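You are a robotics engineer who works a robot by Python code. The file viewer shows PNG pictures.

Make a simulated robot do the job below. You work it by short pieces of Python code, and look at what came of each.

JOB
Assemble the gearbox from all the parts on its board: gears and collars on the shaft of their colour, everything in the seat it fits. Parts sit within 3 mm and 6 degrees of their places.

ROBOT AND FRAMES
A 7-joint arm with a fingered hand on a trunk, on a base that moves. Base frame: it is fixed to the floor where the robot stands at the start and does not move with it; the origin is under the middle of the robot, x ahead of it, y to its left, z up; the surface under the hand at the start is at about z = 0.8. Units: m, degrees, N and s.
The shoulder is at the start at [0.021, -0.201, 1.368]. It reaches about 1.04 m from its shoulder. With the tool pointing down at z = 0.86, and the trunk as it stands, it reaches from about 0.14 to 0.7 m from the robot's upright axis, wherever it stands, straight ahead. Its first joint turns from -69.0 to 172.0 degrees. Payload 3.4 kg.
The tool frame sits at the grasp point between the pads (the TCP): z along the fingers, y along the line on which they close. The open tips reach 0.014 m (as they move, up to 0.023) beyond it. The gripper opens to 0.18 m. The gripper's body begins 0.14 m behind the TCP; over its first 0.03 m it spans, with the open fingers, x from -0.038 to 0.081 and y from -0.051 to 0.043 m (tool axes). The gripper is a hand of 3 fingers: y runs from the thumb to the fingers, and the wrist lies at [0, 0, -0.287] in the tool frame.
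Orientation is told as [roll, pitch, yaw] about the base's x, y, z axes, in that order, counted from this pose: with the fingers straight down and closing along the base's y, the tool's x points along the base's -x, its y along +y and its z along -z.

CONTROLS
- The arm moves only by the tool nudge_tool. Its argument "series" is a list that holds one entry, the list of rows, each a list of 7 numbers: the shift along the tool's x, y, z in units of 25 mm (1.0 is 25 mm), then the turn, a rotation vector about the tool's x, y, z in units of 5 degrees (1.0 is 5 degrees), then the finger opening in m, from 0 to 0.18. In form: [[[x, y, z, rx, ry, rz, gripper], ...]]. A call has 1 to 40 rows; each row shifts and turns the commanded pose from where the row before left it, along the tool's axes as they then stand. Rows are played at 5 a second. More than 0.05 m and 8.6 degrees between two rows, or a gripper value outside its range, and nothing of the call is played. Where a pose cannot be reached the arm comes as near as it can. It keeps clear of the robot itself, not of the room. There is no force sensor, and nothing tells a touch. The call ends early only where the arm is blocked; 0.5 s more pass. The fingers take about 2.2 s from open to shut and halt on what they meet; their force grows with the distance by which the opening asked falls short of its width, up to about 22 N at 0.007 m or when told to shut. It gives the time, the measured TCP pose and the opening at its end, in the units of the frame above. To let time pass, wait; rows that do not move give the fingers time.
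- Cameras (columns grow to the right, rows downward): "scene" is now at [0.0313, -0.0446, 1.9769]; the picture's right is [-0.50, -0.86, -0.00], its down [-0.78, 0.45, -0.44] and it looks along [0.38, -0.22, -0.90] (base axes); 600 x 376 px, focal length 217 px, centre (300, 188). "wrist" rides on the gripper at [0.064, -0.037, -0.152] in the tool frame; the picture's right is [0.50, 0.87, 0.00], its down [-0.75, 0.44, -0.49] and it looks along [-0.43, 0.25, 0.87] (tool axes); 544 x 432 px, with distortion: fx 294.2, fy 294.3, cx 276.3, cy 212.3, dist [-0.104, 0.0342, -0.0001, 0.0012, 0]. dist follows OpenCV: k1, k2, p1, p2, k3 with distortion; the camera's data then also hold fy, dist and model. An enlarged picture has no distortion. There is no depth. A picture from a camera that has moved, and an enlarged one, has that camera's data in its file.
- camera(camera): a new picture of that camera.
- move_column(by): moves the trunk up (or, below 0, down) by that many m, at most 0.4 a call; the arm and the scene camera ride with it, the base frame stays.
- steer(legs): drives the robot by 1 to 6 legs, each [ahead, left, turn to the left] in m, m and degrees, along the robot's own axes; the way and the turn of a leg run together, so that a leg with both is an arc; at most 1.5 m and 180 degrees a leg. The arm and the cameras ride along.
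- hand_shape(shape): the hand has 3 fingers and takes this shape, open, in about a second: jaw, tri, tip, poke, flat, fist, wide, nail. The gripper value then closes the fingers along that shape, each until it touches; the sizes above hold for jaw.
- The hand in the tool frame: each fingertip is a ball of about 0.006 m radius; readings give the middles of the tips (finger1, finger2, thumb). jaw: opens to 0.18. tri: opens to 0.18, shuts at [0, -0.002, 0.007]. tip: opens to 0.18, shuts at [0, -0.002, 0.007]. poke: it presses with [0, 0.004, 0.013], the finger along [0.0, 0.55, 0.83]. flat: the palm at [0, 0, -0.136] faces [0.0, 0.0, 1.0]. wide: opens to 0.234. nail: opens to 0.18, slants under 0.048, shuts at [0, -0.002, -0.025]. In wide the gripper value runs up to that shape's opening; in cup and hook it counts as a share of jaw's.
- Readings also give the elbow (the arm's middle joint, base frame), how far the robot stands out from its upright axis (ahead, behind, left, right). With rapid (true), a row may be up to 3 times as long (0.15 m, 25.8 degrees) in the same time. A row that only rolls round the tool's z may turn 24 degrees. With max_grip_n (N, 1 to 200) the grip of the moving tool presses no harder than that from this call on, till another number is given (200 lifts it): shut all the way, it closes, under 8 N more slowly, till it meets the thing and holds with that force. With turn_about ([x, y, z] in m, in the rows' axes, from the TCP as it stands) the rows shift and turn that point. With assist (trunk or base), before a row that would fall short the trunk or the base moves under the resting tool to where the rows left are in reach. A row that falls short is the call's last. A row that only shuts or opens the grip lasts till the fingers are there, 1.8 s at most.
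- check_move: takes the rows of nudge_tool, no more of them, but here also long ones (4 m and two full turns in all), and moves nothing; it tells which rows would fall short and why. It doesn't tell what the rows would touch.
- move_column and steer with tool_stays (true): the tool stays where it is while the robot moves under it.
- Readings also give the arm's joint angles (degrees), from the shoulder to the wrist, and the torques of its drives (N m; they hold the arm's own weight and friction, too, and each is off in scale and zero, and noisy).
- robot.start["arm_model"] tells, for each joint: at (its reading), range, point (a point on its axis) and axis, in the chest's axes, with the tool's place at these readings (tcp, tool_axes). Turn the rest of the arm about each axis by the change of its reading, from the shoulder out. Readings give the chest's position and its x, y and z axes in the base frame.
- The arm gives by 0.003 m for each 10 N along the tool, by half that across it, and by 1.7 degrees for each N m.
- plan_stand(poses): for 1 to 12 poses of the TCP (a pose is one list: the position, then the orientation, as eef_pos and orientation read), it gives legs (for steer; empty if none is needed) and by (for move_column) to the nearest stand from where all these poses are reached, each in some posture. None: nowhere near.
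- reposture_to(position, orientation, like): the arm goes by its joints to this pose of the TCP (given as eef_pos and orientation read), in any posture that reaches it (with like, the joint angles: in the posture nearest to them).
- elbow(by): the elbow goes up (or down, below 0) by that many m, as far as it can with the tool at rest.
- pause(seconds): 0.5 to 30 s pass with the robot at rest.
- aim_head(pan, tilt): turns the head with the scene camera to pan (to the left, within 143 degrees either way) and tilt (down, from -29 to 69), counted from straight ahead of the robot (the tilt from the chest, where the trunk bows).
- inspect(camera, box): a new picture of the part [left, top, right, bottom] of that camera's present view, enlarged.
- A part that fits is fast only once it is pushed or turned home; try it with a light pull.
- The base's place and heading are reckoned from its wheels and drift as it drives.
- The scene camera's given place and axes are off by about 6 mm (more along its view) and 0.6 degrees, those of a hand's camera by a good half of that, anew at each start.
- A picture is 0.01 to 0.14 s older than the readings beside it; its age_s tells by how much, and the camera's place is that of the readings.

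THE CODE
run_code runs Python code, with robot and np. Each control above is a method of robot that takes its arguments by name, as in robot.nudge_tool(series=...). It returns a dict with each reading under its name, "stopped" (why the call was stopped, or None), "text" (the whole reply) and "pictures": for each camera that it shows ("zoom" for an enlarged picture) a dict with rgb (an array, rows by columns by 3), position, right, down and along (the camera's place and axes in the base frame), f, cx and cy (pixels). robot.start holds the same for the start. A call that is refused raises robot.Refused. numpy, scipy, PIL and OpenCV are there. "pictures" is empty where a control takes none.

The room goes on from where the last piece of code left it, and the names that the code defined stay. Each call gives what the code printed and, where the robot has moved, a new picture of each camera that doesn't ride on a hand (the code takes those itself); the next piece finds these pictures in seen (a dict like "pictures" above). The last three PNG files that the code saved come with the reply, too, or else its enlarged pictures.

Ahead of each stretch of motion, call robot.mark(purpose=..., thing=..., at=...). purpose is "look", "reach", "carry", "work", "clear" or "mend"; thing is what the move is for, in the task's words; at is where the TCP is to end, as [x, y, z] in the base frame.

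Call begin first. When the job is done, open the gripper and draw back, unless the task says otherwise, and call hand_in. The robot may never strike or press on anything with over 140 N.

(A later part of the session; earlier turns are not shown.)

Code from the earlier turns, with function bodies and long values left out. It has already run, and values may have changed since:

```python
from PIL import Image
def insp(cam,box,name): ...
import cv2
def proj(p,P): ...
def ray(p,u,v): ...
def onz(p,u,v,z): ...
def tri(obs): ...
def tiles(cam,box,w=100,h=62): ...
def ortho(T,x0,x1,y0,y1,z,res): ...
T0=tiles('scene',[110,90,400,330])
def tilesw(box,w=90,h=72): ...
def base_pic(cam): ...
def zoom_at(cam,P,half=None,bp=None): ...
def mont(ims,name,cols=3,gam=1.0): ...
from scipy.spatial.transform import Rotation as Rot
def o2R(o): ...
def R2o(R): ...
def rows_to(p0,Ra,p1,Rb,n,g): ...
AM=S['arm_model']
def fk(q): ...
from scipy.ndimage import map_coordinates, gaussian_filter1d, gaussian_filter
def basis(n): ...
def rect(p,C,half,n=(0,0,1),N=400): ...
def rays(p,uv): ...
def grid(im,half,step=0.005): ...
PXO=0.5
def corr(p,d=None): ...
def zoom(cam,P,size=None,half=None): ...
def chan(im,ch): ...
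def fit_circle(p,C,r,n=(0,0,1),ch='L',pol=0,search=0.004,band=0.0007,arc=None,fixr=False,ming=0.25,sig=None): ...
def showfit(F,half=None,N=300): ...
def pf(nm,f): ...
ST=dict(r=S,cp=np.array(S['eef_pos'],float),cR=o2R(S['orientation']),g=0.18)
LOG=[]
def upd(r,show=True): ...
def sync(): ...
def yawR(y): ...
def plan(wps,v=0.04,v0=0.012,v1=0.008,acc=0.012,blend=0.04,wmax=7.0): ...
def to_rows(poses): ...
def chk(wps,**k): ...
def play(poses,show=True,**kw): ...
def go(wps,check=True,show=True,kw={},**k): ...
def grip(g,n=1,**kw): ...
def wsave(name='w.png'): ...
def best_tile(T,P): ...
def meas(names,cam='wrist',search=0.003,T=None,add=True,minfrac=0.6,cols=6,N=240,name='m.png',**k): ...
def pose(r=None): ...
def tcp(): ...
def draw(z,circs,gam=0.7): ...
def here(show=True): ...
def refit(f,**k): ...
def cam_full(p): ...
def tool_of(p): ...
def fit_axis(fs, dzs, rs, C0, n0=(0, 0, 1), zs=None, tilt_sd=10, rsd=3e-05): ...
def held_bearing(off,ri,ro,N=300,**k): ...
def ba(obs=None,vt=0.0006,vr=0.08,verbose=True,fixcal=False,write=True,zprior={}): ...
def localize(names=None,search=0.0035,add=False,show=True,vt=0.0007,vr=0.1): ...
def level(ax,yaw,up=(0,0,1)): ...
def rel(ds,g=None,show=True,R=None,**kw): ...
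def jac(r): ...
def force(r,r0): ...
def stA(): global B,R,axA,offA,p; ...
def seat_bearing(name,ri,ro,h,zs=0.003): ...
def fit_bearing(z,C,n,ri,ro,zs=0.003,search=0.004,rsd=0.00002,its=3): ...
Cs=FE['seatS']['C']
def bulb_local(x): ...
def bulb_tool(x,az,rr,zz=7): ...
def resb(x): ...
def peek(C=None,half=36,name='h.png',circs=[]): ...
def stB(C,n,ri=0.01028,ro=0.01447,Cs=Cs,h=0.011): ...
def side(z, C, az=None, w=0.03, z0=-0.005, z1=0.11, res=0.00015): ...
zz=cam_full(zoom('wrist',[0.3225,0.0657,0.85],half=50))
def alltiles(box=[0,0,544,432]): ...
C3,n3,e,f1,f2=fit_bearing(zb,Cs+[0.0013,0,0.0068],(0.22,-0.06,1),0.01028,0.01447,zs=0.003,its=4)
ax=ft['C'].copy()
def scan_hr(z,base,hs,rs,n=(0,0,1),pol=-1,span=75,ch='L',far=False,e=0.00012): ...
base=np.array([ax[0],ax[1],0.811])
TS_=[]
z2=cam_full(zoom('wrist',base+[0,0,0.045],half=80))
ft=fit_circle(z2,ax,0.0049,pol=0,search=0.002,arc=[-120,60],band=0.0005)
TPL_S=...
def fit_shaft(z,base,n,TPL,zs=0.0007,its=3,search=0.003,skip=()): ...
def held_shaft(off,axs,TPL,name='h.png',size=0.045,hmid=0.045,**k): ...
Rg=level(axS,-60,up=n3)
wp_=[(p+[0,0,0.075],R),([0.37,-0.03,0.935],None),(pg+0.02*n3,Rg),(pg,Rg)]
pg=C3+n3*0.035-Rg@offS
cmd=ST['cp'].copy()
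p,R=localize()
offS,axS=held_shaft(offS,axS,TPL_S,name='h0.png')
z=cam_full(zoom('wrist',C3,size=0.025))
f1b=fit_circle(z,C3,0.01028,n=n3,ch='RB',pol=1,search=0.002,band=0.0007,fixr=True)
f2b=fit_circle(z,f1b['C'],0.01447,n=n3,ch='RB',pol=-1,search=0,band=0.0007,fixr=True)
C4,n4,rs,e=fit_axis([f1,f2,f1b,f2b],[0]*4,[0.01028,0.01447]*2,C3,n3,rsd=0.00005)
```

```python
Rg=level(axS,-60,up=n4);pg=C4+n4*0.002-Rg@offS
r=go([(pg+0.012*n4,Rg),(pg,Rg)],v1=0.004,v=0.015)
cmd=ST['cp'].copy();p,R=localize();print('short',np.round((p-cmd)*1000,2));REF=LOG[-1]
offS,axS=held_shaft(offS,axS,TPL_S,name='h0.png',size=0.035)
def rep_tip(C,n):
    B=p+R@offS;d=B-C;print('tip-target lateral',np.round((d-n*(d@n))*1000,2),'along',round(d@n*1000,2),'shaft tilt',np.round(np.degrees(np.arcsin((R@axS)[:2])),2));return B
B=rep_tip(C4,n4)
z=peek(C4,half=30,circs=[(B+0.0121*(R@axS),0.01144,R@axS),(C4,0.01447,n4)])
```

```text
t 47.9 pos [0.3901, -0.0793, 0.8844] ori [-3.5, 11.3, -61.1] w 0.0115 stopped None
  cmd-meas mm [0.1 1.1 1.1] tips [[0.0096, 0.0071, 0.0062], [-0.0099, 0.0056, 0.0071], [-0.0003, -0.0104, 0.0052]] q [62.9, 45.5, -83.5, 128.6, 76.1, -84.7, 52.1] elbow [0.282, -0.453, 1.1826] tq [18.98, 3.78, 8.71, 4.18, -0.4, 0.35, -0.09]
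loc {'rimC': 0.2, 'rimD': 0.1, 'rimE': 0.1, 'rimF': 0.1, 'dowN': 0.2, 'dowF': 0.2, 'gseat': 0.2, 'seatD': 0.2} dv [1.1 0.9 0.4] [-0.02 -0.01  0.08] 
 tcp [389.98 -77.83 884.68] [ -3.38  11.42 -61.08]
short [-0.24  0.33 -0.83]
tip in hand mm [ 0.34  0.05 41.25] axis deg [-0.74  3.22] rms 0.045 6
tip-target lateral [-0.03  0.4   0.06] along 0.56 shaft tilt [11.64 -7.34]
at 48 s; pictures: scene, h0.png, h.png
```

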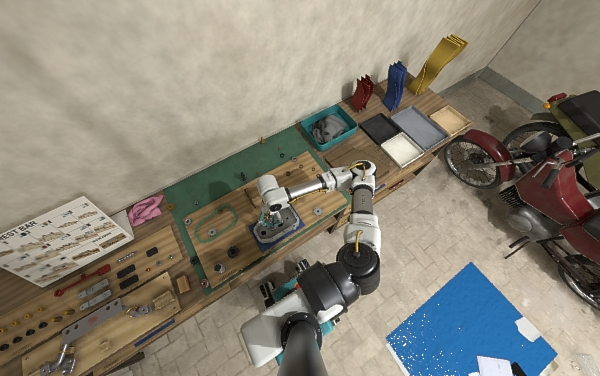

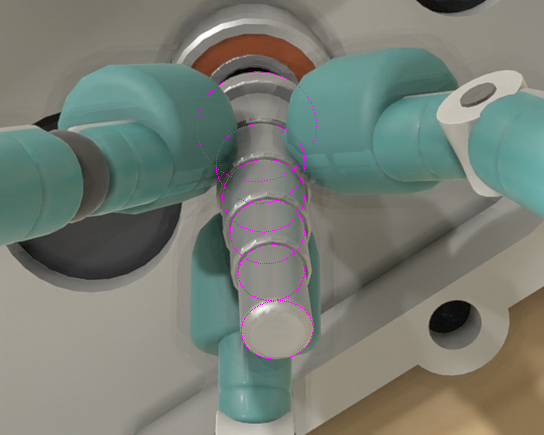

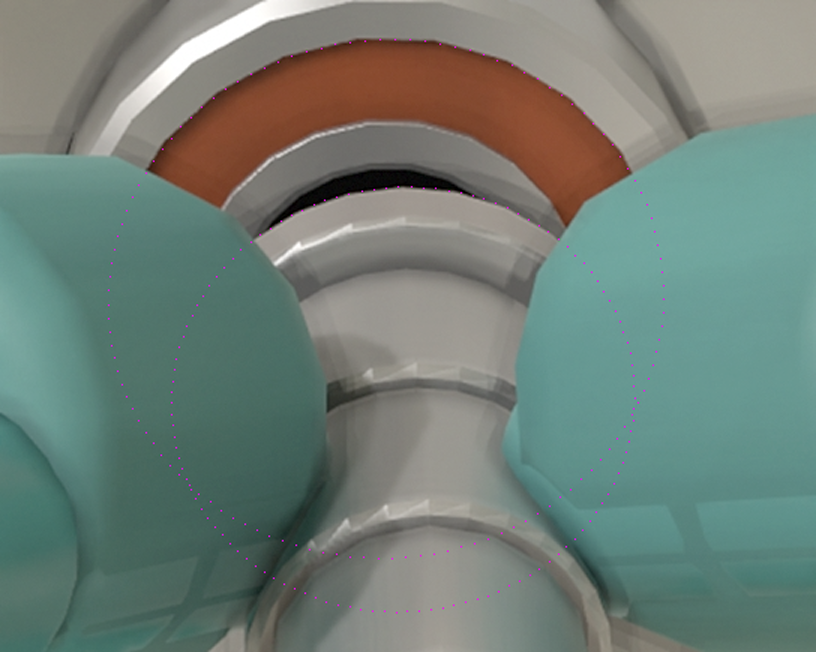

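```python
robot.mark(purpose='work',thing='silver shaft',at=[0.3825,-0.0713,0.870])
c=np.array([0.0,-0.4,0])
r=rel([c-1.5*n4,c-4*n4,c-6.5*n4,c-8.5*n4]);cmd=p+(c-8.5*n4)/1000
p,R=localize();print(force(LOG[-1],REF),'short',np.round((p-cmd)*1000,2))
offS,axS=held_shaft(offS,axS,TPL_S,name='h0.png',size=0.035);B=rep_tip(C4,n4)
z=peek(C4,half=30,circs=[(B+0.0121*(R@axS),0.01144,R@axS),(C4,0.01447,n4)])
```

```text
t 49.1 pos [0.3878, -0.0774, 0.8754] ori [-3.5, 11.3, -61.1] w 0.0117 stopped None
  cmd-meas mm [0.5 0.2 1. ] tips [[0.0096, 0.0071, 0.0062], [-0.009, 0.0056, 0.0073], [-0.0003, -0.0104, 0.0052]] q [62.1, 45.3, -84.1, 128.3, 75.0, -84.1, 52.0] elbow [0.282, -0.4519, 1.1785] tq [18.89, 3.61, 8.9, 4.2, -0.38, 0.24, -0.06]
loc {'rimC': 0.2, 'rimD': 0.1, 'rimE': 0.1, 'rimF': 0.2, 'dowN': 0.1, 'dowF': 0.2, 'gseat': 0.2, 'seatD': 0.2} dv [0.9 0.3 0.6] [0.04 0.01 0.11] 
 tcp [388.22 -77.17 876.08] [ -3.38  11.45 -61.08]
[ 0.2  0.4 -0.5] short [-0.1   0.03 -0.33]
tip in hand mm [ 0.4   0.07 40.9 ] axis deg [-0.64  3.12] rms 0.043 6
tip-target lateral [-0.11  0.05  0.03] along -7.88 shaft tilt [11.53 -7.32]
at 49 s; pictures: scene, h0.png, h.png
```

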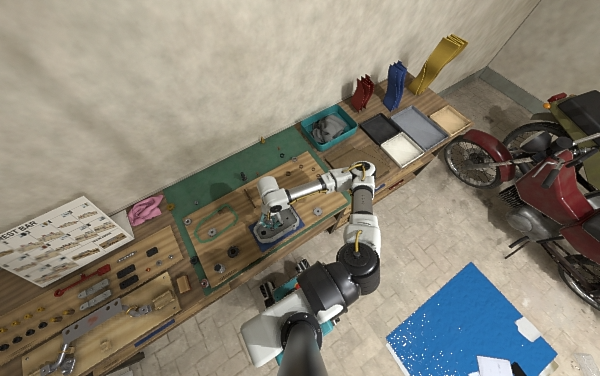

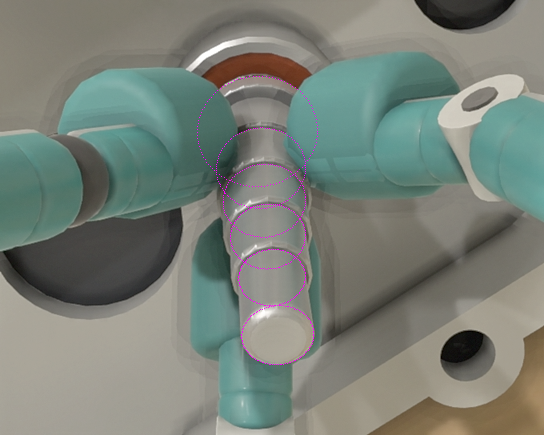

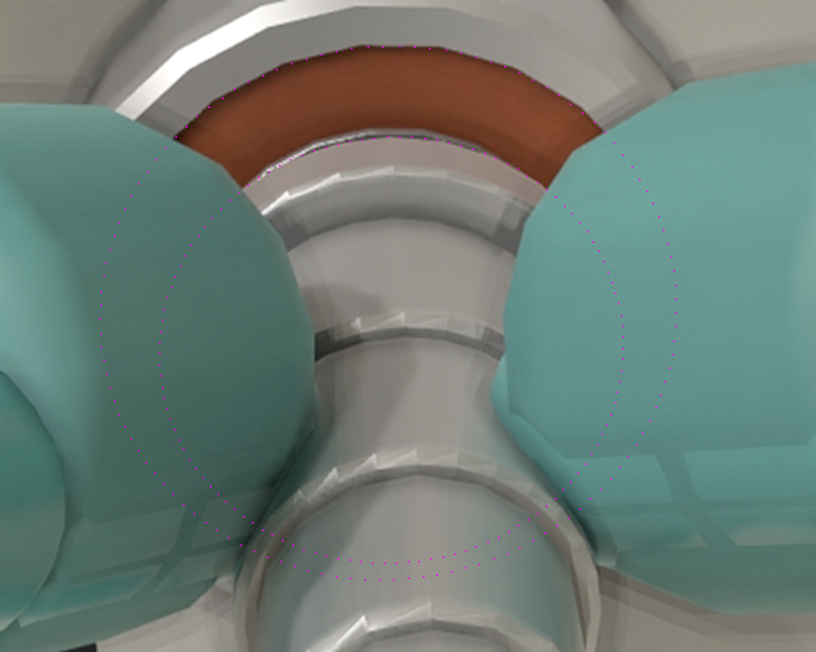

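```python
def swing(off,B1,R1,n,g=None):
    p0,R0_=ST['cp'],ST['cR'];B0=p0+R0_@off;rv=Rot.from_matrix(R0_.T@R1).as_rotvec();out=[]
    for t in np.arange(1,n+1)/n:
        Rk=R0_@Rot.from_rotvec(rv*t).as_matrix();out.append((B0+(B1-B0)*t-Rk@off,Rk,ST['g'] if g is None else g))
    return out
Rv=level(axS,-60)
r=play(swing(offS,Cs+[0,0,-0.0005],Rv,7));cmd=ST['cp'].copy()
p,R=localize();print(force(LOG[-1],REF),'short',np.round((p-cmd)*1000,2))
offS,axS=held_shaft(offS,axS,TPL_S,name='h0.png',size=0.035);B=rep_tip(Cs,np.array([0,0,1.]))
z=peek(Cs+[0,0,0.003],half=30,circs=[(Cs+[0,0,0.0027],0.01447),(Cs,0.01756)])
```

```text
t 51.0 pos [0.3804, -0.0731, 0.8795] ori [3.3, -0.8, -60.0] w 0.012 stopped None
  cmd-meas mm [ 0.1  0.7 -1.5] tips [[0.0096, 0.0071, 0.0062], [-0.0101, 0.0061, 0.0072], [-0.0003, -0.0104, 0.0052]] q [61.6, 41.9, -90.2, 136.3, 57.7, -91.4, 63.8] elbow [0.2943, -0.4345, 1.1675] tq [16.88, 1.6, 7.71, 5.12, -0.36, 0.38, -0.02]
loc {'rimA': 0.2, 'rimC': 0.1, 'rimD': 0.2, 'rimE': 0.3, 'rimF': 0.1, 'dowF': 0.2, 'gseat': 0.2, 'seatD': 0.2} dv [ 0.8 -0.9  1. ] [-0.03  0.04  0.05] 
 tcp [381.35 -72.28 878.45] [  3.21  -0.61 -60.05]
[ 0.3 -0.5  1.3] short [0.82 0.15 0.48]
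tip in hand mm [-0.06  0.13 40.92] axis deg [-0.06  3.04] rms 0.038 6
tip-target lateral [ 1.14 -0.17  0.  ] along -0.03 shaft tilt [-0.42  0.39]
at 51 s; pictures: scene, h0.png, h.png
```

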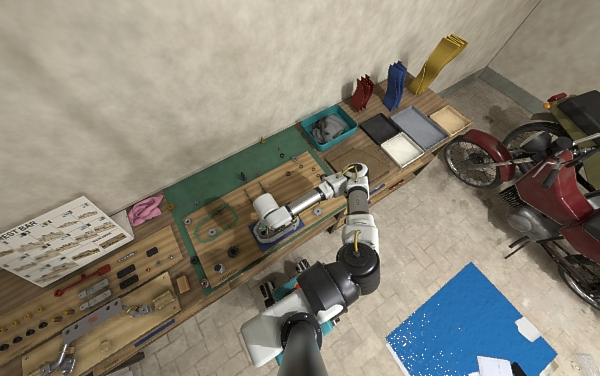

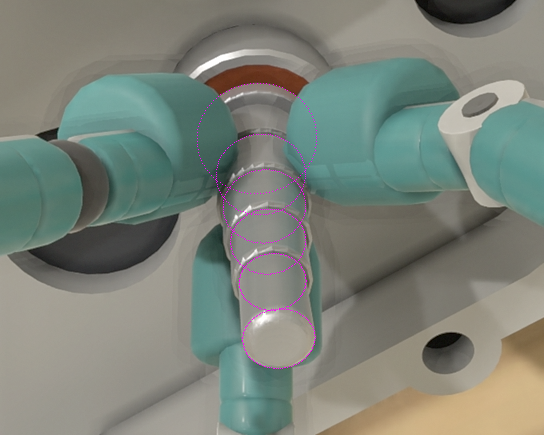

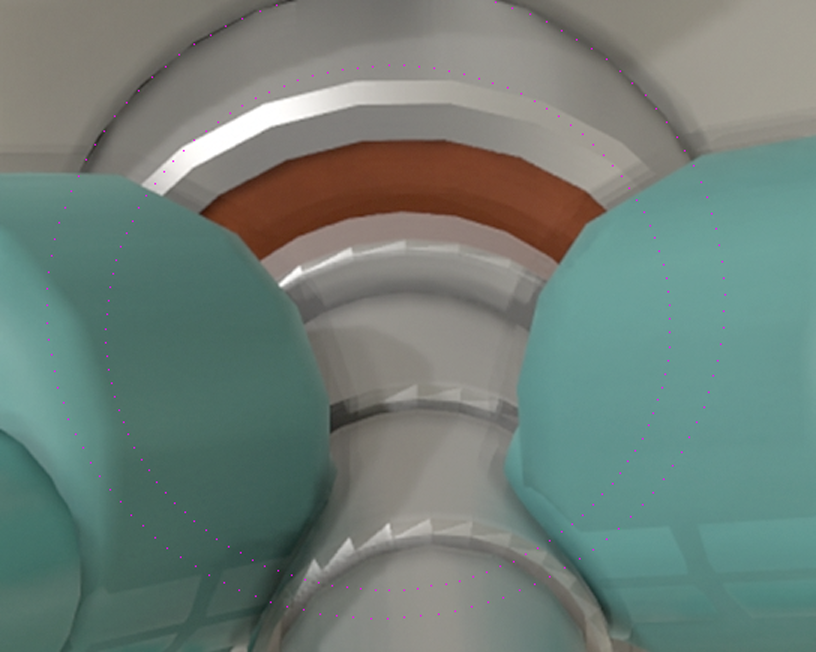

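```python
z=cam_full(zoom('wrist',Cs+[-0.012,0.007,0.005],half=24))
f2c=fit_circle(z,Cs+[0,0,0.009],0.01447,ch='RB',pol=-1,search=0.003,band=0.0005,fixr=True,arc=[115,185]);pf('orange',f2c);print(np.round((f2c['C']-Cs)*1000,2))
Cb=f2c['C']
Image.fromarray(cv2.resize(draw(z,[(Cs,0.01756),(Cb,0.01447),(Cb-[0,0,0.001],0.0175)]),None,fx=2,fy=2,interpolation=cv2.INTER_CUBIC)).save('h.png')
```

```text
orange [384.02 -71.6  846.64] r 14.47 rms 0.06 frac 0.97
[ 1.46 -0.27  9.  ]
at 51 s; pictures: h.png
```

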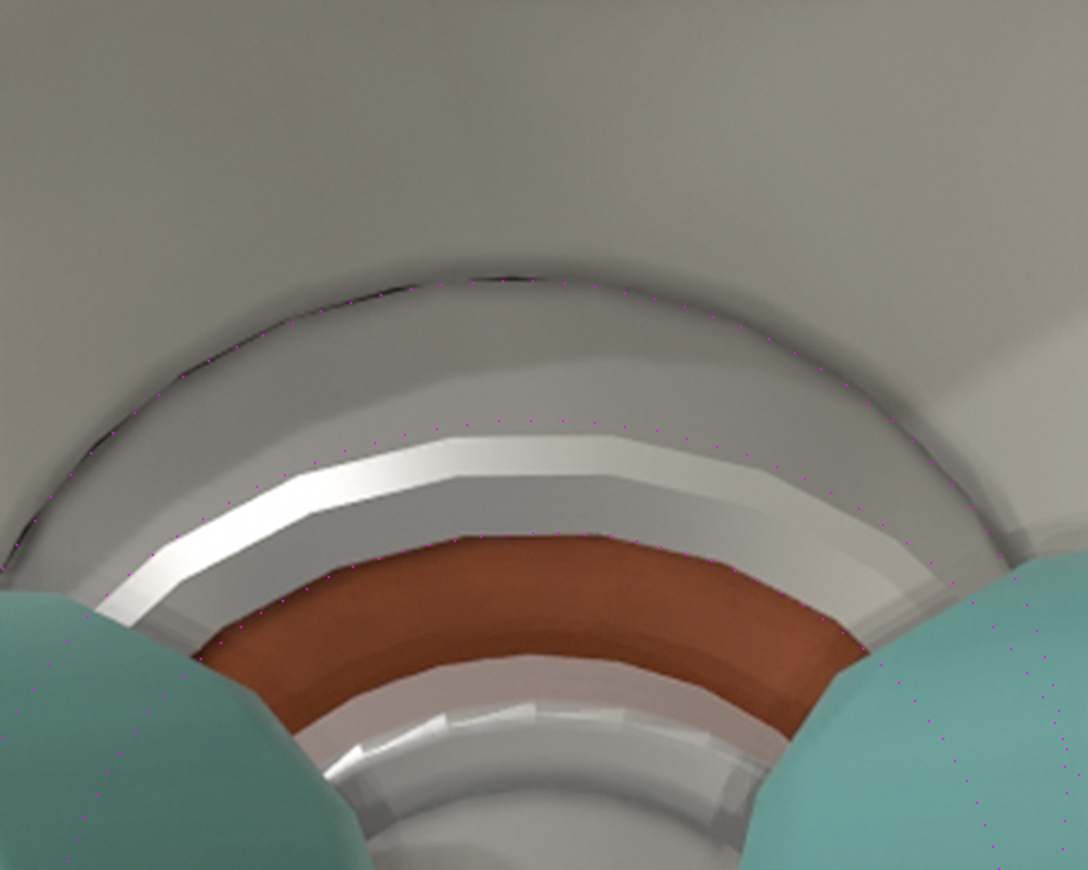

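```python
hd=np.array([-0.85,0.526,0]);up=np.array([0,0,1.])+hd*np.tan(np.radians(4));up/=np.linalg.norm(up)
ST['cp']=cmd.copy();ST['cR']=Rv
r=play(swing(offS,Cs+[0.0002,0,-0.0035],level(axS,-60,up=up),4));cmd=ST['cp'].copy();cR=ST['cR'].copy()
p,R=localize();print(force(LOG[-1],REF),'short',np.round((p-cmd)*1000,2))
offS,axS=held_shaft(offS,axS,TPL_S,name='h0.png',size=0.035);B=rep_tip(Cs,np.array([0,0,1.]))
def near_arc(Cs=Cs,ro=0.01447,z0=0.007,rs=0.01756,az=150):
    d=np.array([np.cos(np.radians(az)),np.sin(np.radians(az)),0])
    z=cam_full(zoom('wrist',Cs+d*0.012+[0,0,0.005],half=26))
    f=fit_circle(z,Cs+[0,0,z0],ro,ch='RB',pol=-1,search=0.003,band=0.0005,fixr=True,arc=[az-35,az+35]);e=f['C']-Cs
    v=Cs+d*ro-z['position'];print('orange arc',np.round(e*1000,2),'frac',round(f['frac'],2),'-> top height if level and centred',round((z0+(e@d)/(v@d)*-v[2])*1000,2))
    Image.fromarray(cv2.resize(draw(z,[(Cs,rs),(f['C'],ro)]),None,fx=1.5,fy=1.5,interpolation=cv2.INTER_CUBIC)).save('h.png')
near_arc()
```

```text
t 52.2 pos [0.3778, -0.0712, 0.8761] ori [4.8, -3.9, -60.1] w 0.0119 stopped None
  cmd-meas mm [ 0.5  0.3 -1.3] tips [[0.0096, 0.0071, 0.0062], [-0.0089, 0.0058, 0.0073], [-0.0003, -0.0104, 0.0052]] q [60.9, 40.5, -92.4, 137.5, 52.7, -93.8, 66.5] elbow [0.2952, -0.4272, 1.1602] tq [16.92, 1.88, 8.0, 5.3, -0.6, 0.14, -0.01]
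loc {'rimA': 0.1, 'rimC': 0.2, 'rimD': 0.2, 'rimE': 0.2, 'rimF': 0.1, 'dowF': 0.1, 'gseat': 0.2, 'seatD': 0.1} dv [-0.5 -0.5  0.7] [-0.   -0.06  0.03] 
 tcp [378.48 -70.59 874.9 ] [  4.89  -3.72 -60.13]
[ 0.1  0.2 -0.4] short [0.19 0.31 0.09]
tip in hand mm [ 0.12  0.29 40.99] axis deg [-0.2   2.54] rms 0.042 6
tip-target lateral [0.47 0.43 0.  ] along -3.47 shaft tilt [-3.79  1.88]
orange arc [-1.79  1.1   7.  ] frac 1.0 -> top height if level and centred 2.17
at 52 s; pictures: scene, h0.png, h.png
```

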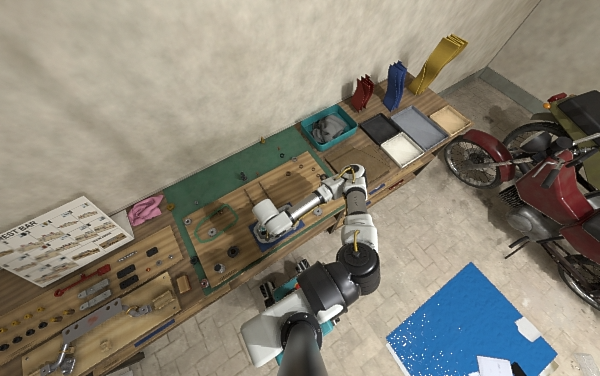

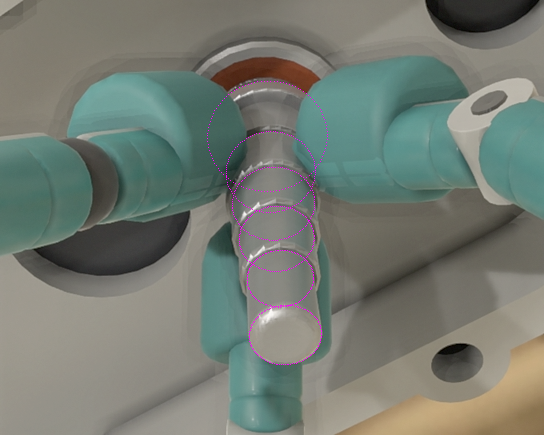

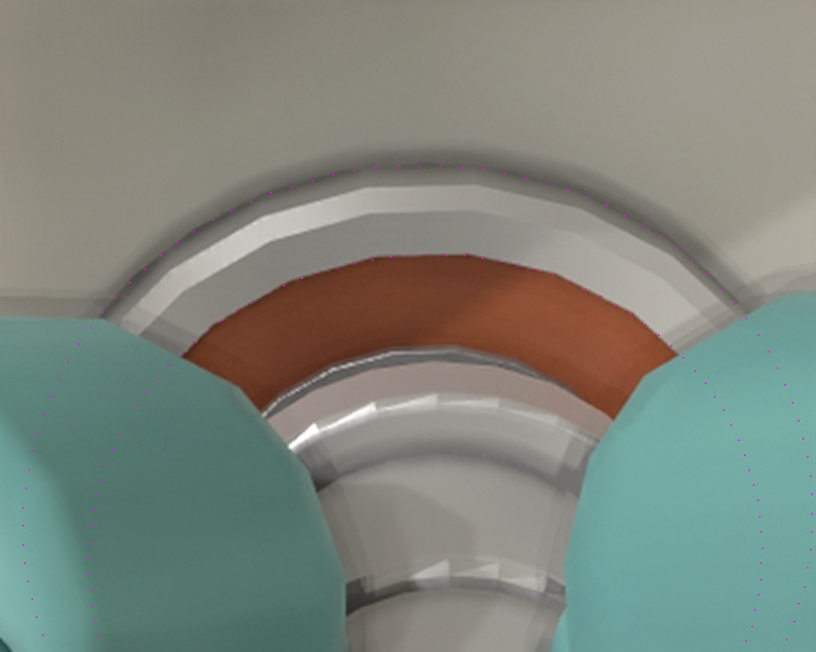

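```python
ST['cp']=cmd.copy();ST['cR']=cR.copy();Rv=level(axS,-60)
P1=swing(offS,Cs+[0,0,-0.006],Rv,3);e=P1[-1][0]
r=play(P1+[(e+[0,0,-d],Rv,0.0) for d in(0.002,0.004,0.006,0.008,0.010)]);cmd=ST['cp'].copy();cR=ST['cR'].copy()
p,R=localize();print(force(LOG[-1],REF),'short',np.round((p-cmd)*1000,2))
offS,axS=held_shaft(offS,axS,TPL_S,name='h0.png',size=0.035,zs=0.002);B=rep_tip(Cs,np.array([0,0,1.]));near_arc(z0=0.003)
```

```text
t 54.1 pos [0.3815, -0.0716, 0.869] ori [2.6, -0.6, -60.1] w 0.0121 stopped None
  cmd-meas mm [-0.8 -0.8 -6.4] tips [[0.0097, 0.0062, 0.0058], [-0.0089, 0.0058, 0.0073], [-0.0003, -0.0104, 0.0052]] q [60.7, 41.5, -90.6, 134.8, 57.1, -90.9, 63.0] elbow [0.2895, -0.4321, 1.1622] tq [13.28, 2.62, 4.69, 2.55, 0.21, 0.45, -0.06]
loc {'rimA': 0.1, 'rimC': 0.1, 'rimD': 0.1, 'rimE': 0.6, 'rimF': 0.1, 'dowN': 0.2, 'dowF': 0.1, 'gseat': 0.2, 'seatD': 0.2} dv [0.6 0.1 0.1] [-0.04  0.03  0.07] 
 tcp [381.38 -71.99 867.79] [  2.66  -0.56 -60.05]
[-1.  -0.8 12.9] short [0.66 0.37 5.22]
tip in hand mm [ 0.43  0.13 40.16] axis deg [-0.9   2.92] rms 0.044 6
tip-target lateral [0.54 0.37 0.  ] along -9.95 shaft tilt [ 0.39 -0.17]
orange arc [0.03 0.24 3.  ] frac 1.0 -> top height if level and centred 2.73
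at 54 s; pictures: scene, h0.png, h.png
```

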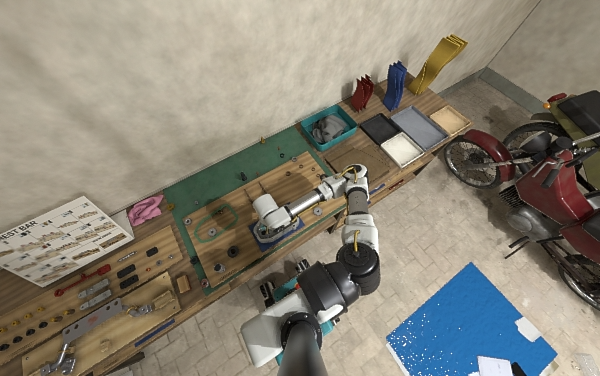

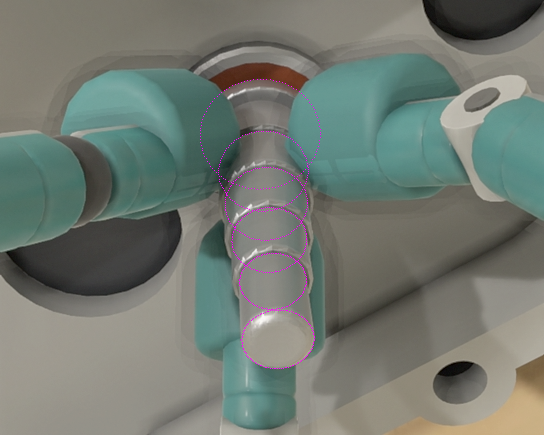

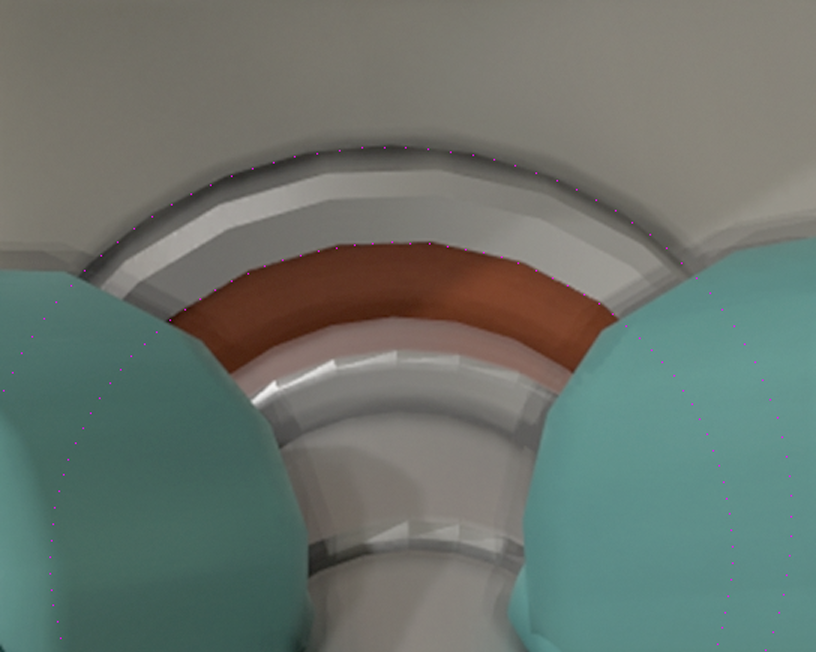

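```python
r=rel([[0,0,-3],[0,0,-6],[0,0,-6]]);cmd=cmd+[0,0,-0.006]
p,R=localize();print(force(LOG[-1],REF),'short',np.round((p-cmd)*1000,2))
offS,axS=held_shaft(offS,axS,TPL_S,name='h0.png',size=0.035,zs=0.002);B=rep_tip(Cs,np.array([0,0,1.]));near_arc(z0=0.003)
```

```text
t 55.0 pos [0.3803, -0.0724, 0.8666] ori [2.8, -0.7, -60.1] w 0.0149 stopped None
  cmd-meas mm [ 1.1  0.4 -4.8] tips [[0.0101, 0.0057, 0.0059], [-0.0089, 0.0058, 0.0073], [-0.0003, -0.0095, 0.0051]] q [60.4, 41.4, -90.7, 134.5, 56.6, -90.7, 62.8] elbow [0.291, -0.4317, 1.1584] tq [9.15, 2.58, 1.13, 0.22, 0.77, 0.8, -0.05]
loc {'rimA': 0.2, 'rimC': 0.1, 'rimD': 0.3, 'rimE': 0.4, 'rimF': 0.2, 'dowN': 0.2, 'dowF': 0.1, 'gseat': 0.2, 'seatD': 0.2} dv [ 1.1 -0.1  0.8] [-0.08 -0.03  0.03] 
 tcp [381.46 -71.86 866.36] [  2.91  -0.64 -59.98]
[-2.5 -2.3 25.8] short [0.74 0.5  9.79]
tip in hand mm [ 3.900e-01 -1.000e-02  3.886e+01] axis deg [-1.05  3.19] rms 0.042 5
tip-target lateral [0.63 0.41 0.  ] along -10.09 shaft tilt [ 0.45 -0.21]
orange arc [0.07 0.26 3.  ] frac 1.0 -> top height if level and centred 2.82
at 55 s; pictures: scene, h0.png, h.png
```

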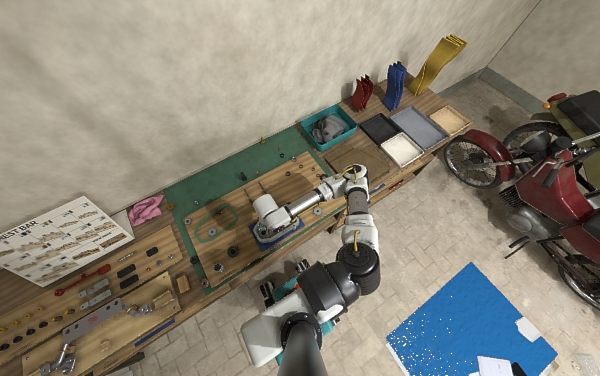

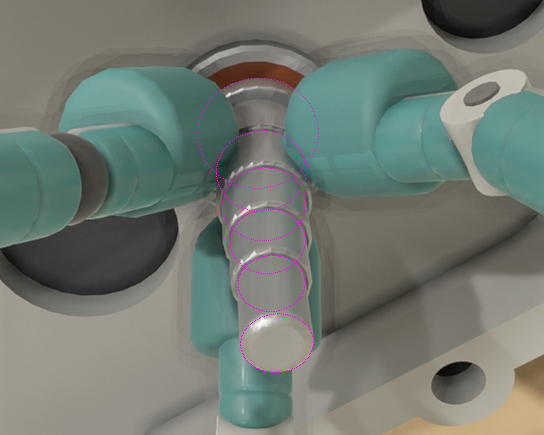

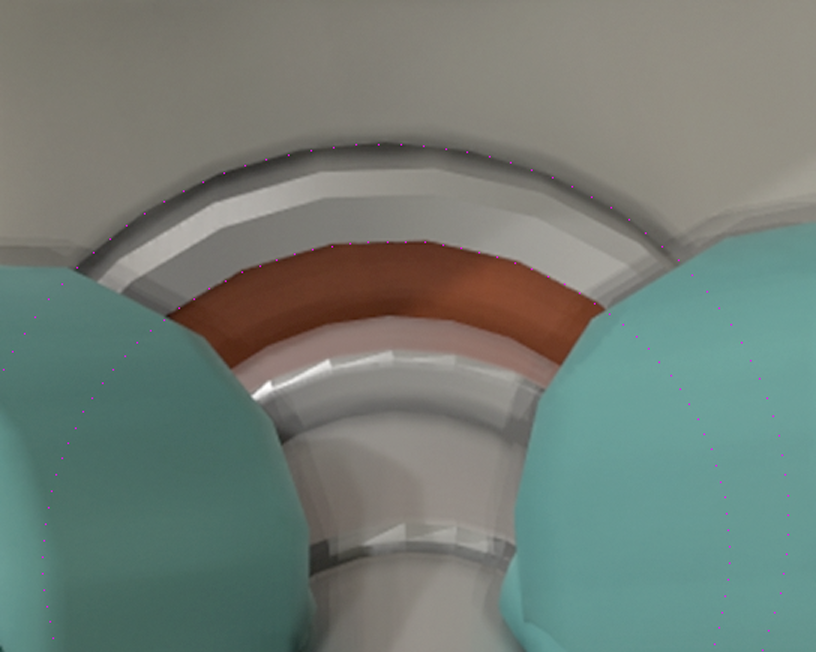

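```python
r=rel([[0,0,5],[0,0,10],[0,0,13.5]]);cmd=cmd+[0,0,0.0135]
p,R=localize();print(force(LOG[-1],REF),'short',np.round((p-cmd)*1000,2))
offS,axS=held_shaft(offS,axS,TPL_S,name='h0.png',size=0.035,zs=0.002);B=rep_tip(Cs,np.array([0,0,1.]));near_arc(z0=0.003)
```

```text
t 56.1 pos [0.3807, -0.0732, 0.8688] ori [2.4, -0.6, -60.0] w 0.0149 stopped None
  cmd-meas mm [ 0.8  1.3 11.1] tips [[0.0111, 0.0059, 0.0054], [-0.0089, 0.0058, 0.0073], [-0.0003, -0.0095, 0.0051]] q [60.7, 41.5, -90.2, 135.0, 57.5, -91.2, 63.1] elbow [0.2902, -0.4325, 1.1624] tq [18.52, 3.21, 8.41, 4.97, -0.46, 0.06, -0.02]
loc {'rimA': 0.2, 'rimC': 0.2, 'rimD': 0.3, 'rimE': 0.7, 'rimF': 0.1, 'dowF': 0.2, 'gseat': 0.2, 'seatD': 0.2} dv [ 1.6 -0.2  1. ] [0.02 0.02 0.1 ] 
 tcp [381.35 -72.21 869.36] [  2.4   -0.53 -60.07]
[ 0.4  0.8 -1.3] short [ 0.63  0.15 -0.72]
tip in hand mm [ 0.65 -0.43 40.35] axis deg [-1.04  4.06] rms 0.046 5
tip-target lateral [-0.25 -0.    0.  ] along -8.62 shaft tilt [1.7  0.39]
orange arc [-0.17  0.09  3.  ] frac 1.0 -> top height if level and centred 2.46
at 56 s; pictures: scene, h0.png, h.png
```

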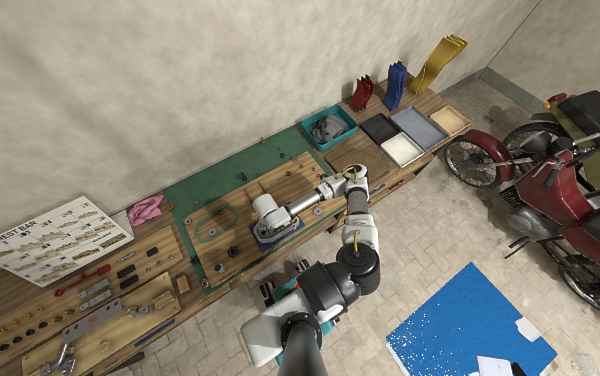

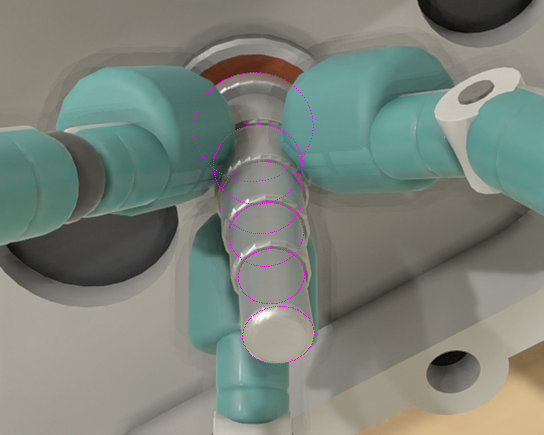

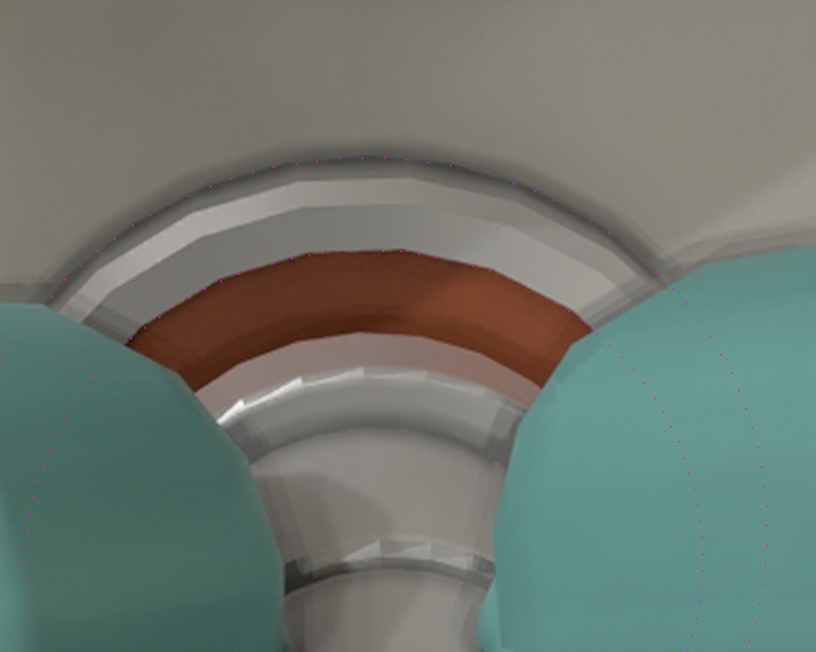

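```python
r=rel([[0,0,-2.5]]);cmd=cmd+[0,0,-0.0025]
robot.mark(purpose='clear',thing='silver shaft',at=[0.381,-0.072,0.935])
r=grip(0.04);ST['cp']=cmd.copy();ST['cR']=cR.copy()
zB=cam_full(zoom('scene',[0.31,0.32,0.815],half=12));zB0=cam_full(best_tile(T0,[0.31,0.32,0.815]))
ims=[]
for zz_ in(zB,zB0):
    CB,nB,e,f1,f2=fit_bearing(zz_,[0.3075,0.324,0.816],(0.0,0.45,0.89),0.0117,0.0165,zs=0.003,search=0.008,rsd=0.0005,its=4)
    print(np.round(CB*1000,2),np.round(np.degrees(np.arcsin(nB[:2])),2),e,f1['frac'],f2['frac'],f1['r'],f2['r']);ims.append(draw(zz_,[(CB,0.0165,nB),(CB-0.001*nB,0.02,nB),(CB-0.011*nB,0.02,nB)]))
mont(ims,'m.png',cols=2)
p,R=localize();z=peek(Cs+[0,0,0.03],half=70,name='h1.png')
```

```text
t 56.5 pos [0.3811, -0.0725, 0.869] ori [2.4, -0.6, -60.0] w 0.0149 stopped None
  cmd-meas mm [ 0.2  0.3 -2.1] tips [[0.0111, 0.0059, 0.0054], [-0.0089, 0.0058, 0.0073], [-0.0003, -0.0095, 0.0051]] q [60.6, 41.4, -90.3, 134.8, 57.4, -91.1, 63.0] elbow [0.2886, -0.4327, 1.1604] tq [17.56, 2.35, 8.1, 4.05, -0.64, 0.29, -0.08]
t 57.9 pos [0.3801, -0.0726, 0.8679] ori [2.4, -0.6, -60.0] w 0.0411 stopped None
  cmd-meas mm [ 1.2  0.4 -1. ] tips [[0.022, 0.013, 0.0069], [-0.0223, 0.013, 0.007], [0.0002, -0.0261, 0.0068]] q [60.5, 41.5, -90.4, 134.7, 57.3, -91.0, 62.9] elbow [0.291, -0.4332, 1.1635] tq [17.32, 3.06, 7.77, 4.81, -0.5, 0.12, -0.06]
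[309.05 322.88 818.92] [-1.17 23.84] 0.09081415031561961 1.0 1.0 0.01133705239478391 0.01687862721654152
numpy/_core/_methods.py:222: RuntimeWarning: Degrees of freedom <= 0 for slice
  ret = _var(a, axis=axis, dtype=dtype, out=out, ddof=ddof,
numpy/_core/_methods.py:180: RuntimeWarning: invalid value encountered in divide
  arrmean = um.true_divide(arrmean, div, out=arrmean,
numpy/_core/_methods.py:214: RuntimeWarning: invalid value encountered in scalar divide
  ret = ret.dtype.type(ret / rcount)
[309.53 323.73 816.61] [-2.   22.81] 0.06975017946555652 1.0 0.0 0.011243759794038674 0.015856584324926336
loc {'rimA': 0.2, 'rimC': 0.1, 'rimD': 0.2, 'rimE': 0.6, 'rimF': 0.2, 'dowF': 0.1, 'gseat': 0.2} dv [ 1.2 -0.3 -1.2] [-0.07 -0.    0.04] 
 tcp [381.68 -72.47 867.23] [  2.4   -0.51 -60.07]
at 58 s; pictures: scene, m.png, h1.png
```

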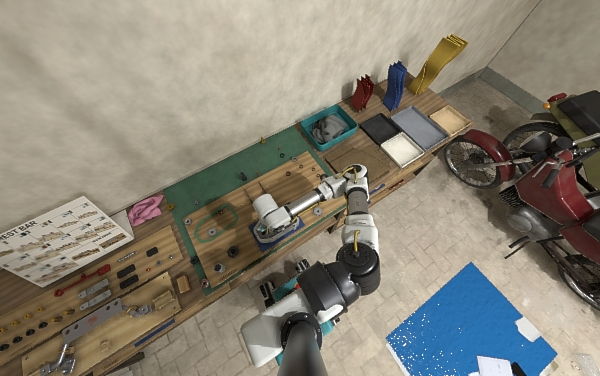

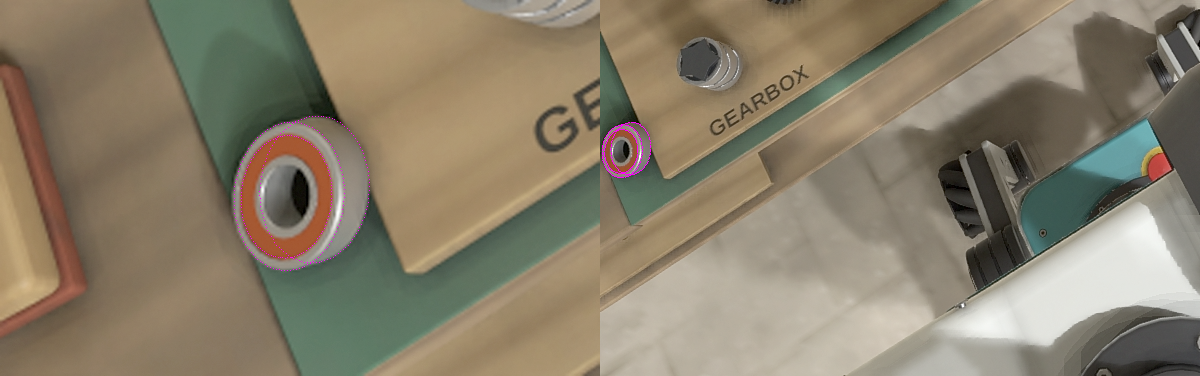

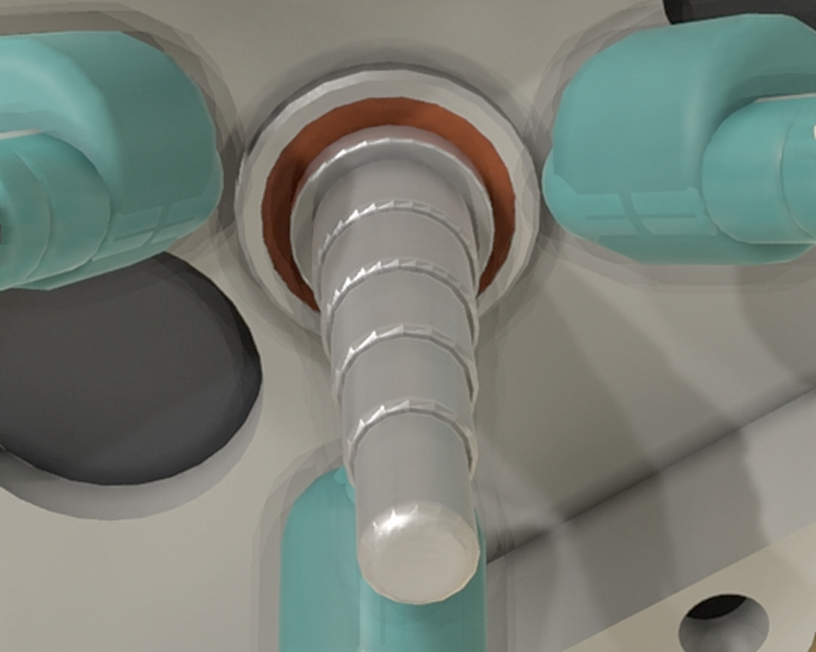

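```python
CB=np.array([0.3093,0.3230,0.8158]);nB=np.array([-0.02,np.sin(np.radians(23.5)),np.cos(np.radians(23.5))]);nB/=np.linalg.norm(nB)
DOWN=np.array([0,0,-1.])
for yaw in(2,-118,122):
    RB=level(DOWN,yaw,up=nB)
    print(yaw,chk([([0.381,-0.072,0.94],None),([0.32,0.25,0.94],level(DOWN,yaw,up=nB)),(CB+0.09*nB,RB),(CB+0.006*nB,RB)]))
RB=level(DOWN,2,up=nB)
print(robot.plan_stand(poses=[list(CB+0.006*nB)+list(R2o(RB)),list(CB+0.09*nB)+list(R2o(RB)),[0.3846,-0.113,0.853,0,0,0],[0.3846,-0.113,0.95,0,0,0],[0.7265,-0.0635,0.84,0,0,0]])['text'])
```

```text
2 would fall short: row 12, 13, 14, 15 (row 12: joint 2, 6 at its end (1 is at the shoulder); short by 0.005 m and 1.0 degrees; no clear posture reaches the last pose from here; it does with the base 0.0 m ahead and 0.1 to the left; it does with the tool turned by [21.0, 20.0, -8.0] degrees about the base axes; with assist the robot looks for a place from which the rows are in reach)
-118 would fall short: row 12, 13, 14, 15 (row 12: joint 2, 6 at its end (1 is at the shoulder); short by 0.013 m and 2.0 degrees; no clear posture reaches the last pose from here; it does with the base 0.0 m ahead and 0.1 to the left; it does with the tool turned by [29.0, 8.0, -3.0] degrees about the base axes; with assist the robot looks for a place from which the rows are in reach)
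122 would fall short: row 16, 17, 18, 19, 20, 21, 22, 23, 24, 25, 26, 27, 28, 29, 30, 31 (row 16: joint 6, 7 at its end (1 is at the shoulder); short by 0.012 m and 7.0 degrees; no clear posture reaches the last pose from here; it does with the base 0.0 m ahead and 0.1 to the left; it does with the tool turned by [25.0, 15.0, -6.0] degrees about the base axes; with assist the robot looks for a place from which the rows are in reach)
legs: [[0.075, 0.15, 0.0], [0.0, 0.0, 15.0]]
by: 0.0
at 58 s; pictures: scene
```

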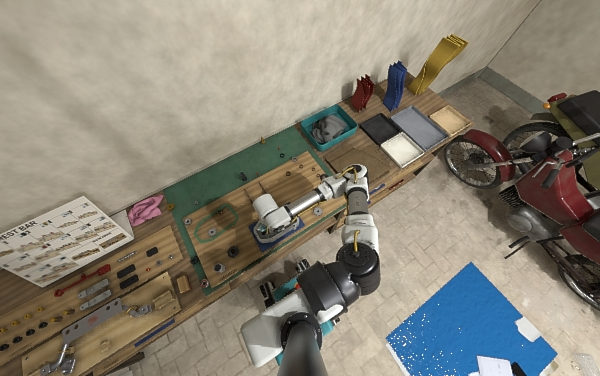

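```python
print(ST['r']['chest position'],ST['r']['chest axes'],ST['r']['trunk travel left (down, up)'])
LIM=np.array(AM['range']);AX=np.array(AM['axis']);AX=AX/np.linalg.norm(AX,axis=1)[:,None];PT=np.array(AM['point']);Q0=np.array(AM['at']);TA=np.array(AM['tool_axes']).T;U,_,Vt=np.linalg.svd(TA);TA=U@Vt
def fkj(q):
    R=np.eye(3);t=np.zeros(3);ax=[];ps=[]
    for i in range(7):
        ps.append(R@PT[i]+t);ax.append(R@AX[i]);Ri=cv2.Rodrigues(AX[i]*np.radians(q[i]-Q0[i]))[0];t=R@(PT[i]-Ri@PT[i])+t;R=R@Ri
    e=R@np.array(AM['tcp'])+t;ax=np.array(ax);ps=np.array(ps)
    return e,R@TA,np.vstack([np.cross(ax,e-ps).T,ax.T]),ps
def chest(bx,by,hd,tr):
    x=np.interp(-tr,[-0.07,0,0.05,0.18,0.3,0.45],[0.005,0.005,0.0063,0.0283,0.07,0.15]);pit=np.interp(-tr,[-0.07,0,0.05,0.18,0.3,0.45],[0.3,0.3,0.4,4.7,11,20])
    Rz=Rot.from_euler('z',hd,degrees=True).as_matrix()
    return np.array([bx,by,0])+Rz@np.array([x,-0.005,1.366+tr]),Rz@Rot.from_euler('y',pit,degrees=True).as_matrix()
def ik(P,Rw,stand,q=None,m=5):
    c,Rc=chest(*stand);P=Rc.T@(np.array(P)-c);Rw=Rc.T@Rw
    q=np.array([65,30,-80,100,65,-95,0.]) if q is None else np.array(q,float);lo=LIM[:,0]+m;hi=LIM[:,1]-m;lo[3]=35;lo[6]=-400;hi[6]=400
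    for it in range(60):
        e,R_,J,ps=fkj(q);er=np.concatenate([P-e,0.3*cv2.Rodrigues(Rw@R_.T)[0].ravel()]);J[3:]*=0.3
        if np.linalg.norm(er)<3e-4: break
        free=np.ones(7)
        for k in range(2):
            Jf=J*free;dq=np.degrees(Jf.T@np.linalg.solve(Jf@Jf.T+1e-4*np.eye(6),er));free*=~(((q<=lo)&(dq<0))|((q>=hi)&(dq>0)))
        q=np.clip(q+dq*min(1,20/max(np.abs(dq).max(),1e-9)),lo,hi)
    return np.linalg.norm(er),q,c+Rc@ps[3]
V0=yawR(0);n22=np.array([0,-0.5,0.866])
TG=dict(bearB=[(CB+0.006*nB,RB),(CB+0.08*nB,RB)],bshaft=[([0.7265,-0.0635,0.84],V0),([0.7265,-0.0635,0.92],V0)],gshaft=[([0.911,-0.273,0.85],o2R([0,-22,0]))],s15=[([0.695,-0.374,0.826],V0)],
 b28=[([0.377,0.155,0.826],V0),([0.377,0.155,0.93],V0)],ggear=[([0.77,0.36,0.812],V0)],s18=[([0.64,0.305,0.826],V0)],b25=[([0.498,-0.462,0.826],V0)],s21=[([0.52,0.21,0.826],V0)],b22=[([0.405,-0.497,0.82],level(DOWN,0,up=n22))],
 b19=[([0.435,0.335,0.812],V0)],s24=[([0.344,-0.32,0.826],V0),([0.344,-0.32,0.9],V0)],scol=[([0.725,0.23,0.812],V0)],bcol=[([0.765,-0.328,0.812],V0)],drum=[([0.325,0.235,0.88],V0),([0.325,0.235,0.95],V0)],dow1=[([0.718,-0.144,0.82],V0)],dow2=[([0.812,-0.335,0.82],V0)],
 seatS=[([0.3825,-0.071,z],V0) for z in(0.86,0.94)],seatB=[([0.3846,-0.113,z],V0) for z in(0.853,0.94)],gseat=[([0.387,-0.159,z],V0) for z in(0.86,0.94)],seatD=[([0.38,-0.02,z],V0) for z in(0.89,0.95)],dowN=[([0.329,-0.167,z],V0) for z in(0.875,0.94)])
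TRS=[0.06,0,-0.05,-0.12,-0.2,-0.3]
def table(stands):
    for k,v in TG.items():
        print(k.ljust(7),'  '.join(''.join('#' if all(ik(P,Rw,(bx,by,hd,tr))[0]<1e-3 for P,Rw in v) else '.' for tr in TRS) .ljust(16) for bx,by,hd in stands))
stands=[(0,0,0),(0.05,0,0),(0,0.15,0),(0.05,0.15,0),(0.02,0.22,0),(0.04,0.3,0),(0.04,0.36,0)]
print('       ','  '.join(str(s).ljust(16) for s in stands));table(stands)
```

```text
[0.0054, -0.0053, 1.3153] [[0.9999, 0.0, -0.0116], [0.0, 1.0, 0.0037], [0.0116, -0.0037, 0.9999]] [-0.423, 0.119]
        (0, 0, 0)         (0.05, 0, 0)      (0, 0.15, 0)      (0.05, 0.15, 0)   (0.02, 0.22, 0)   (0.04, 0.3, 0)    (0.04, 0.36, 0) 
bearB   ......            ......            ......            ......            ######            ######            ####..          
bshaft  ..####            ######            .#####            ######            .#####            ######            .#####          
gshaft  .....#            ...###            ......            ....##            ......            ......            ......          
s15     .#####            ######            ...###            .#####            ....##            .....#            ......          
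b28     ######            ######            #####.            ###...            ##....            #.....            #.....          
ggear   ......            ......            ......            ......            .....#            ....##            ...###          
s18     ......            ......            ..####            ######            ######            ######            ######          
b25     ######            ######            ######            ######            ######            ..####            ....##          
s21     ######            ######            ######            ######            ######            ######            ######          
b22     ######            ######            ..####            .#####            ....##            ......            ......          
b19     ......            ......            ######            ######            ######            ######            #####.          
s24     ##....            #.....            ######            ###...            ######            ######            ######          
scol    ......            .....#            ....##            ..####            ..####            .#####            ######          
bcol    ....##            ..####            .....#            ...###            .....#            ......            ......          
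drum    ######            ######            ######            ###...            ##....            ......            ......          
dow1    .#####            ######            .#####            ######            .#####            .#####            ...###          
dow2    .....#            ....##            ......            .....#            ......            ......            ......          
seatS   ###...            #.....            ##....            #.....            ##....            ##....            ####..          
seatB   ###...            #.....            ##....            #.....            ##....            ###...            ######          
gseat   ##....            #.....            ###...            #.....            ###...            ######            ######          
seatD   ####..            ##....            ##....            ......            #.....            #.....            ##....          
dowN    #.....            ......            #.....            ......            #.....            ###...            ######
at 58 s; pictures: none, as the robot has not moved
```

```python
r=robot.move_column(by=0.075);upd(r)
p,R=localize()
zz=cam_full(zoom('wrist',Cs+[0,0,0.03],size=0.045));Bs,ns,e,k_=fit_shaft(zz,Cs+[0,0,-0.0096],(0,0,1),TPL_S);print('silver shaft',np.round((Bs-Cs)*1000,2),np.round(np.degrees(ns[:2]),2),e,k_)
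robot.mark(purpose='reach',thing='large bearing',at=[0.309,0.325,0.821])
r=robot.steer(legs=[[0.03,0.2,0]]);upd(r);print(r['text']);wsave()
```

```text
t 59.4 pos [0.3804, -0.0739, 0.9419] ori [2.4, -0.5, -60.0] w 0.041 stopped None
  cmd-meas mm [  1.3   1.4 -74.7] tips [[0.022, 0.013, 0.0069], [-0.0223, 0.013, 0.007], [0.0002, -0.0261, 0.0068]] q [45.8, 38.8, -75.5, 133.7, 52.5, -100.9, 56.4] elbow [0.2557, -0.416, 1.1751] tq [15.9, 2.94, 7.53, 5.63, -0.51, 0.04, -0.07]
loc {'rimA': 0.1, 'rimC': 0.2, 'rimD': 0.2, 'rimE': 0.2, 'rimF': 0.1, 'dowN': 0.1, 'dowF': 0.1, 'seatD': 0.2} dv [ 1.5 -0.1 -1.1] [-0.14  0.04 -0.04] 
 tcp [381.22 -72.56 941.2 ] [  2.41  -0.46 -60.08]
silver shaft [ 0.34  0.28 -9.56] [ 0.2  -0.03] 0.0475730452183542 6
t 61.7 pos [0.4084, 0.1265, 0.9427] ori [2.4, -0.5, -60.1] w 0.041 stopped None
  cmd-meas mm [ -27.2 -199.1   -1.5] tips [[0.022, 0.013, 0.0069], [-0.0223, 0.013, 0.007], [0.0002, -0.0261, 0.0068]] q [45.9, 38.6, -75.5, 133.8, 52.6, -101.1, 56.5] elbow [0.2826, -0.2183, 1.1755] tq [16.88, 4.23, 7.38, 5.27, -0.5, 0.19, -0.08]
t: 61.7
eef_pos: [0.4084, 0.1265, 0.9427]
orientation: [2.4, -0.5, -60.1]
width: 0.041
shape: jaw
fingertips: [[0.022, 0.013, 0.0069], [-0.0223, 0.013, 0.007], [0.0002, -0.0261, 0.0068]]
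joint angles: [45.9, 38.6, -75.5, 133.8, 52.6, -101.1, 56.5]
joint torques: [16.88, 4.23, 7.38, 5.27, -0.5, 0.19, -0.08]
elbow: [0.2826, -0.2183, 1.1755]
trunk travel left (down, up): [-0.498, 0.044]
robot x, y, heading: [0.0329, 0.2016, 0.1]
stands out: [0.446, 0.276, 0.267, 0.495]
chest position: [0.0321, 0.1948, 1.3919]
chest axes: [[1.0, -0.001, -0.0035], [0.001, 1.0, 0.0032], [0.0035, -0.0032, 1.0]]
head pan, tilt: [-30.2, 63.8]
at 62 s; pictures: scene, w.png
```

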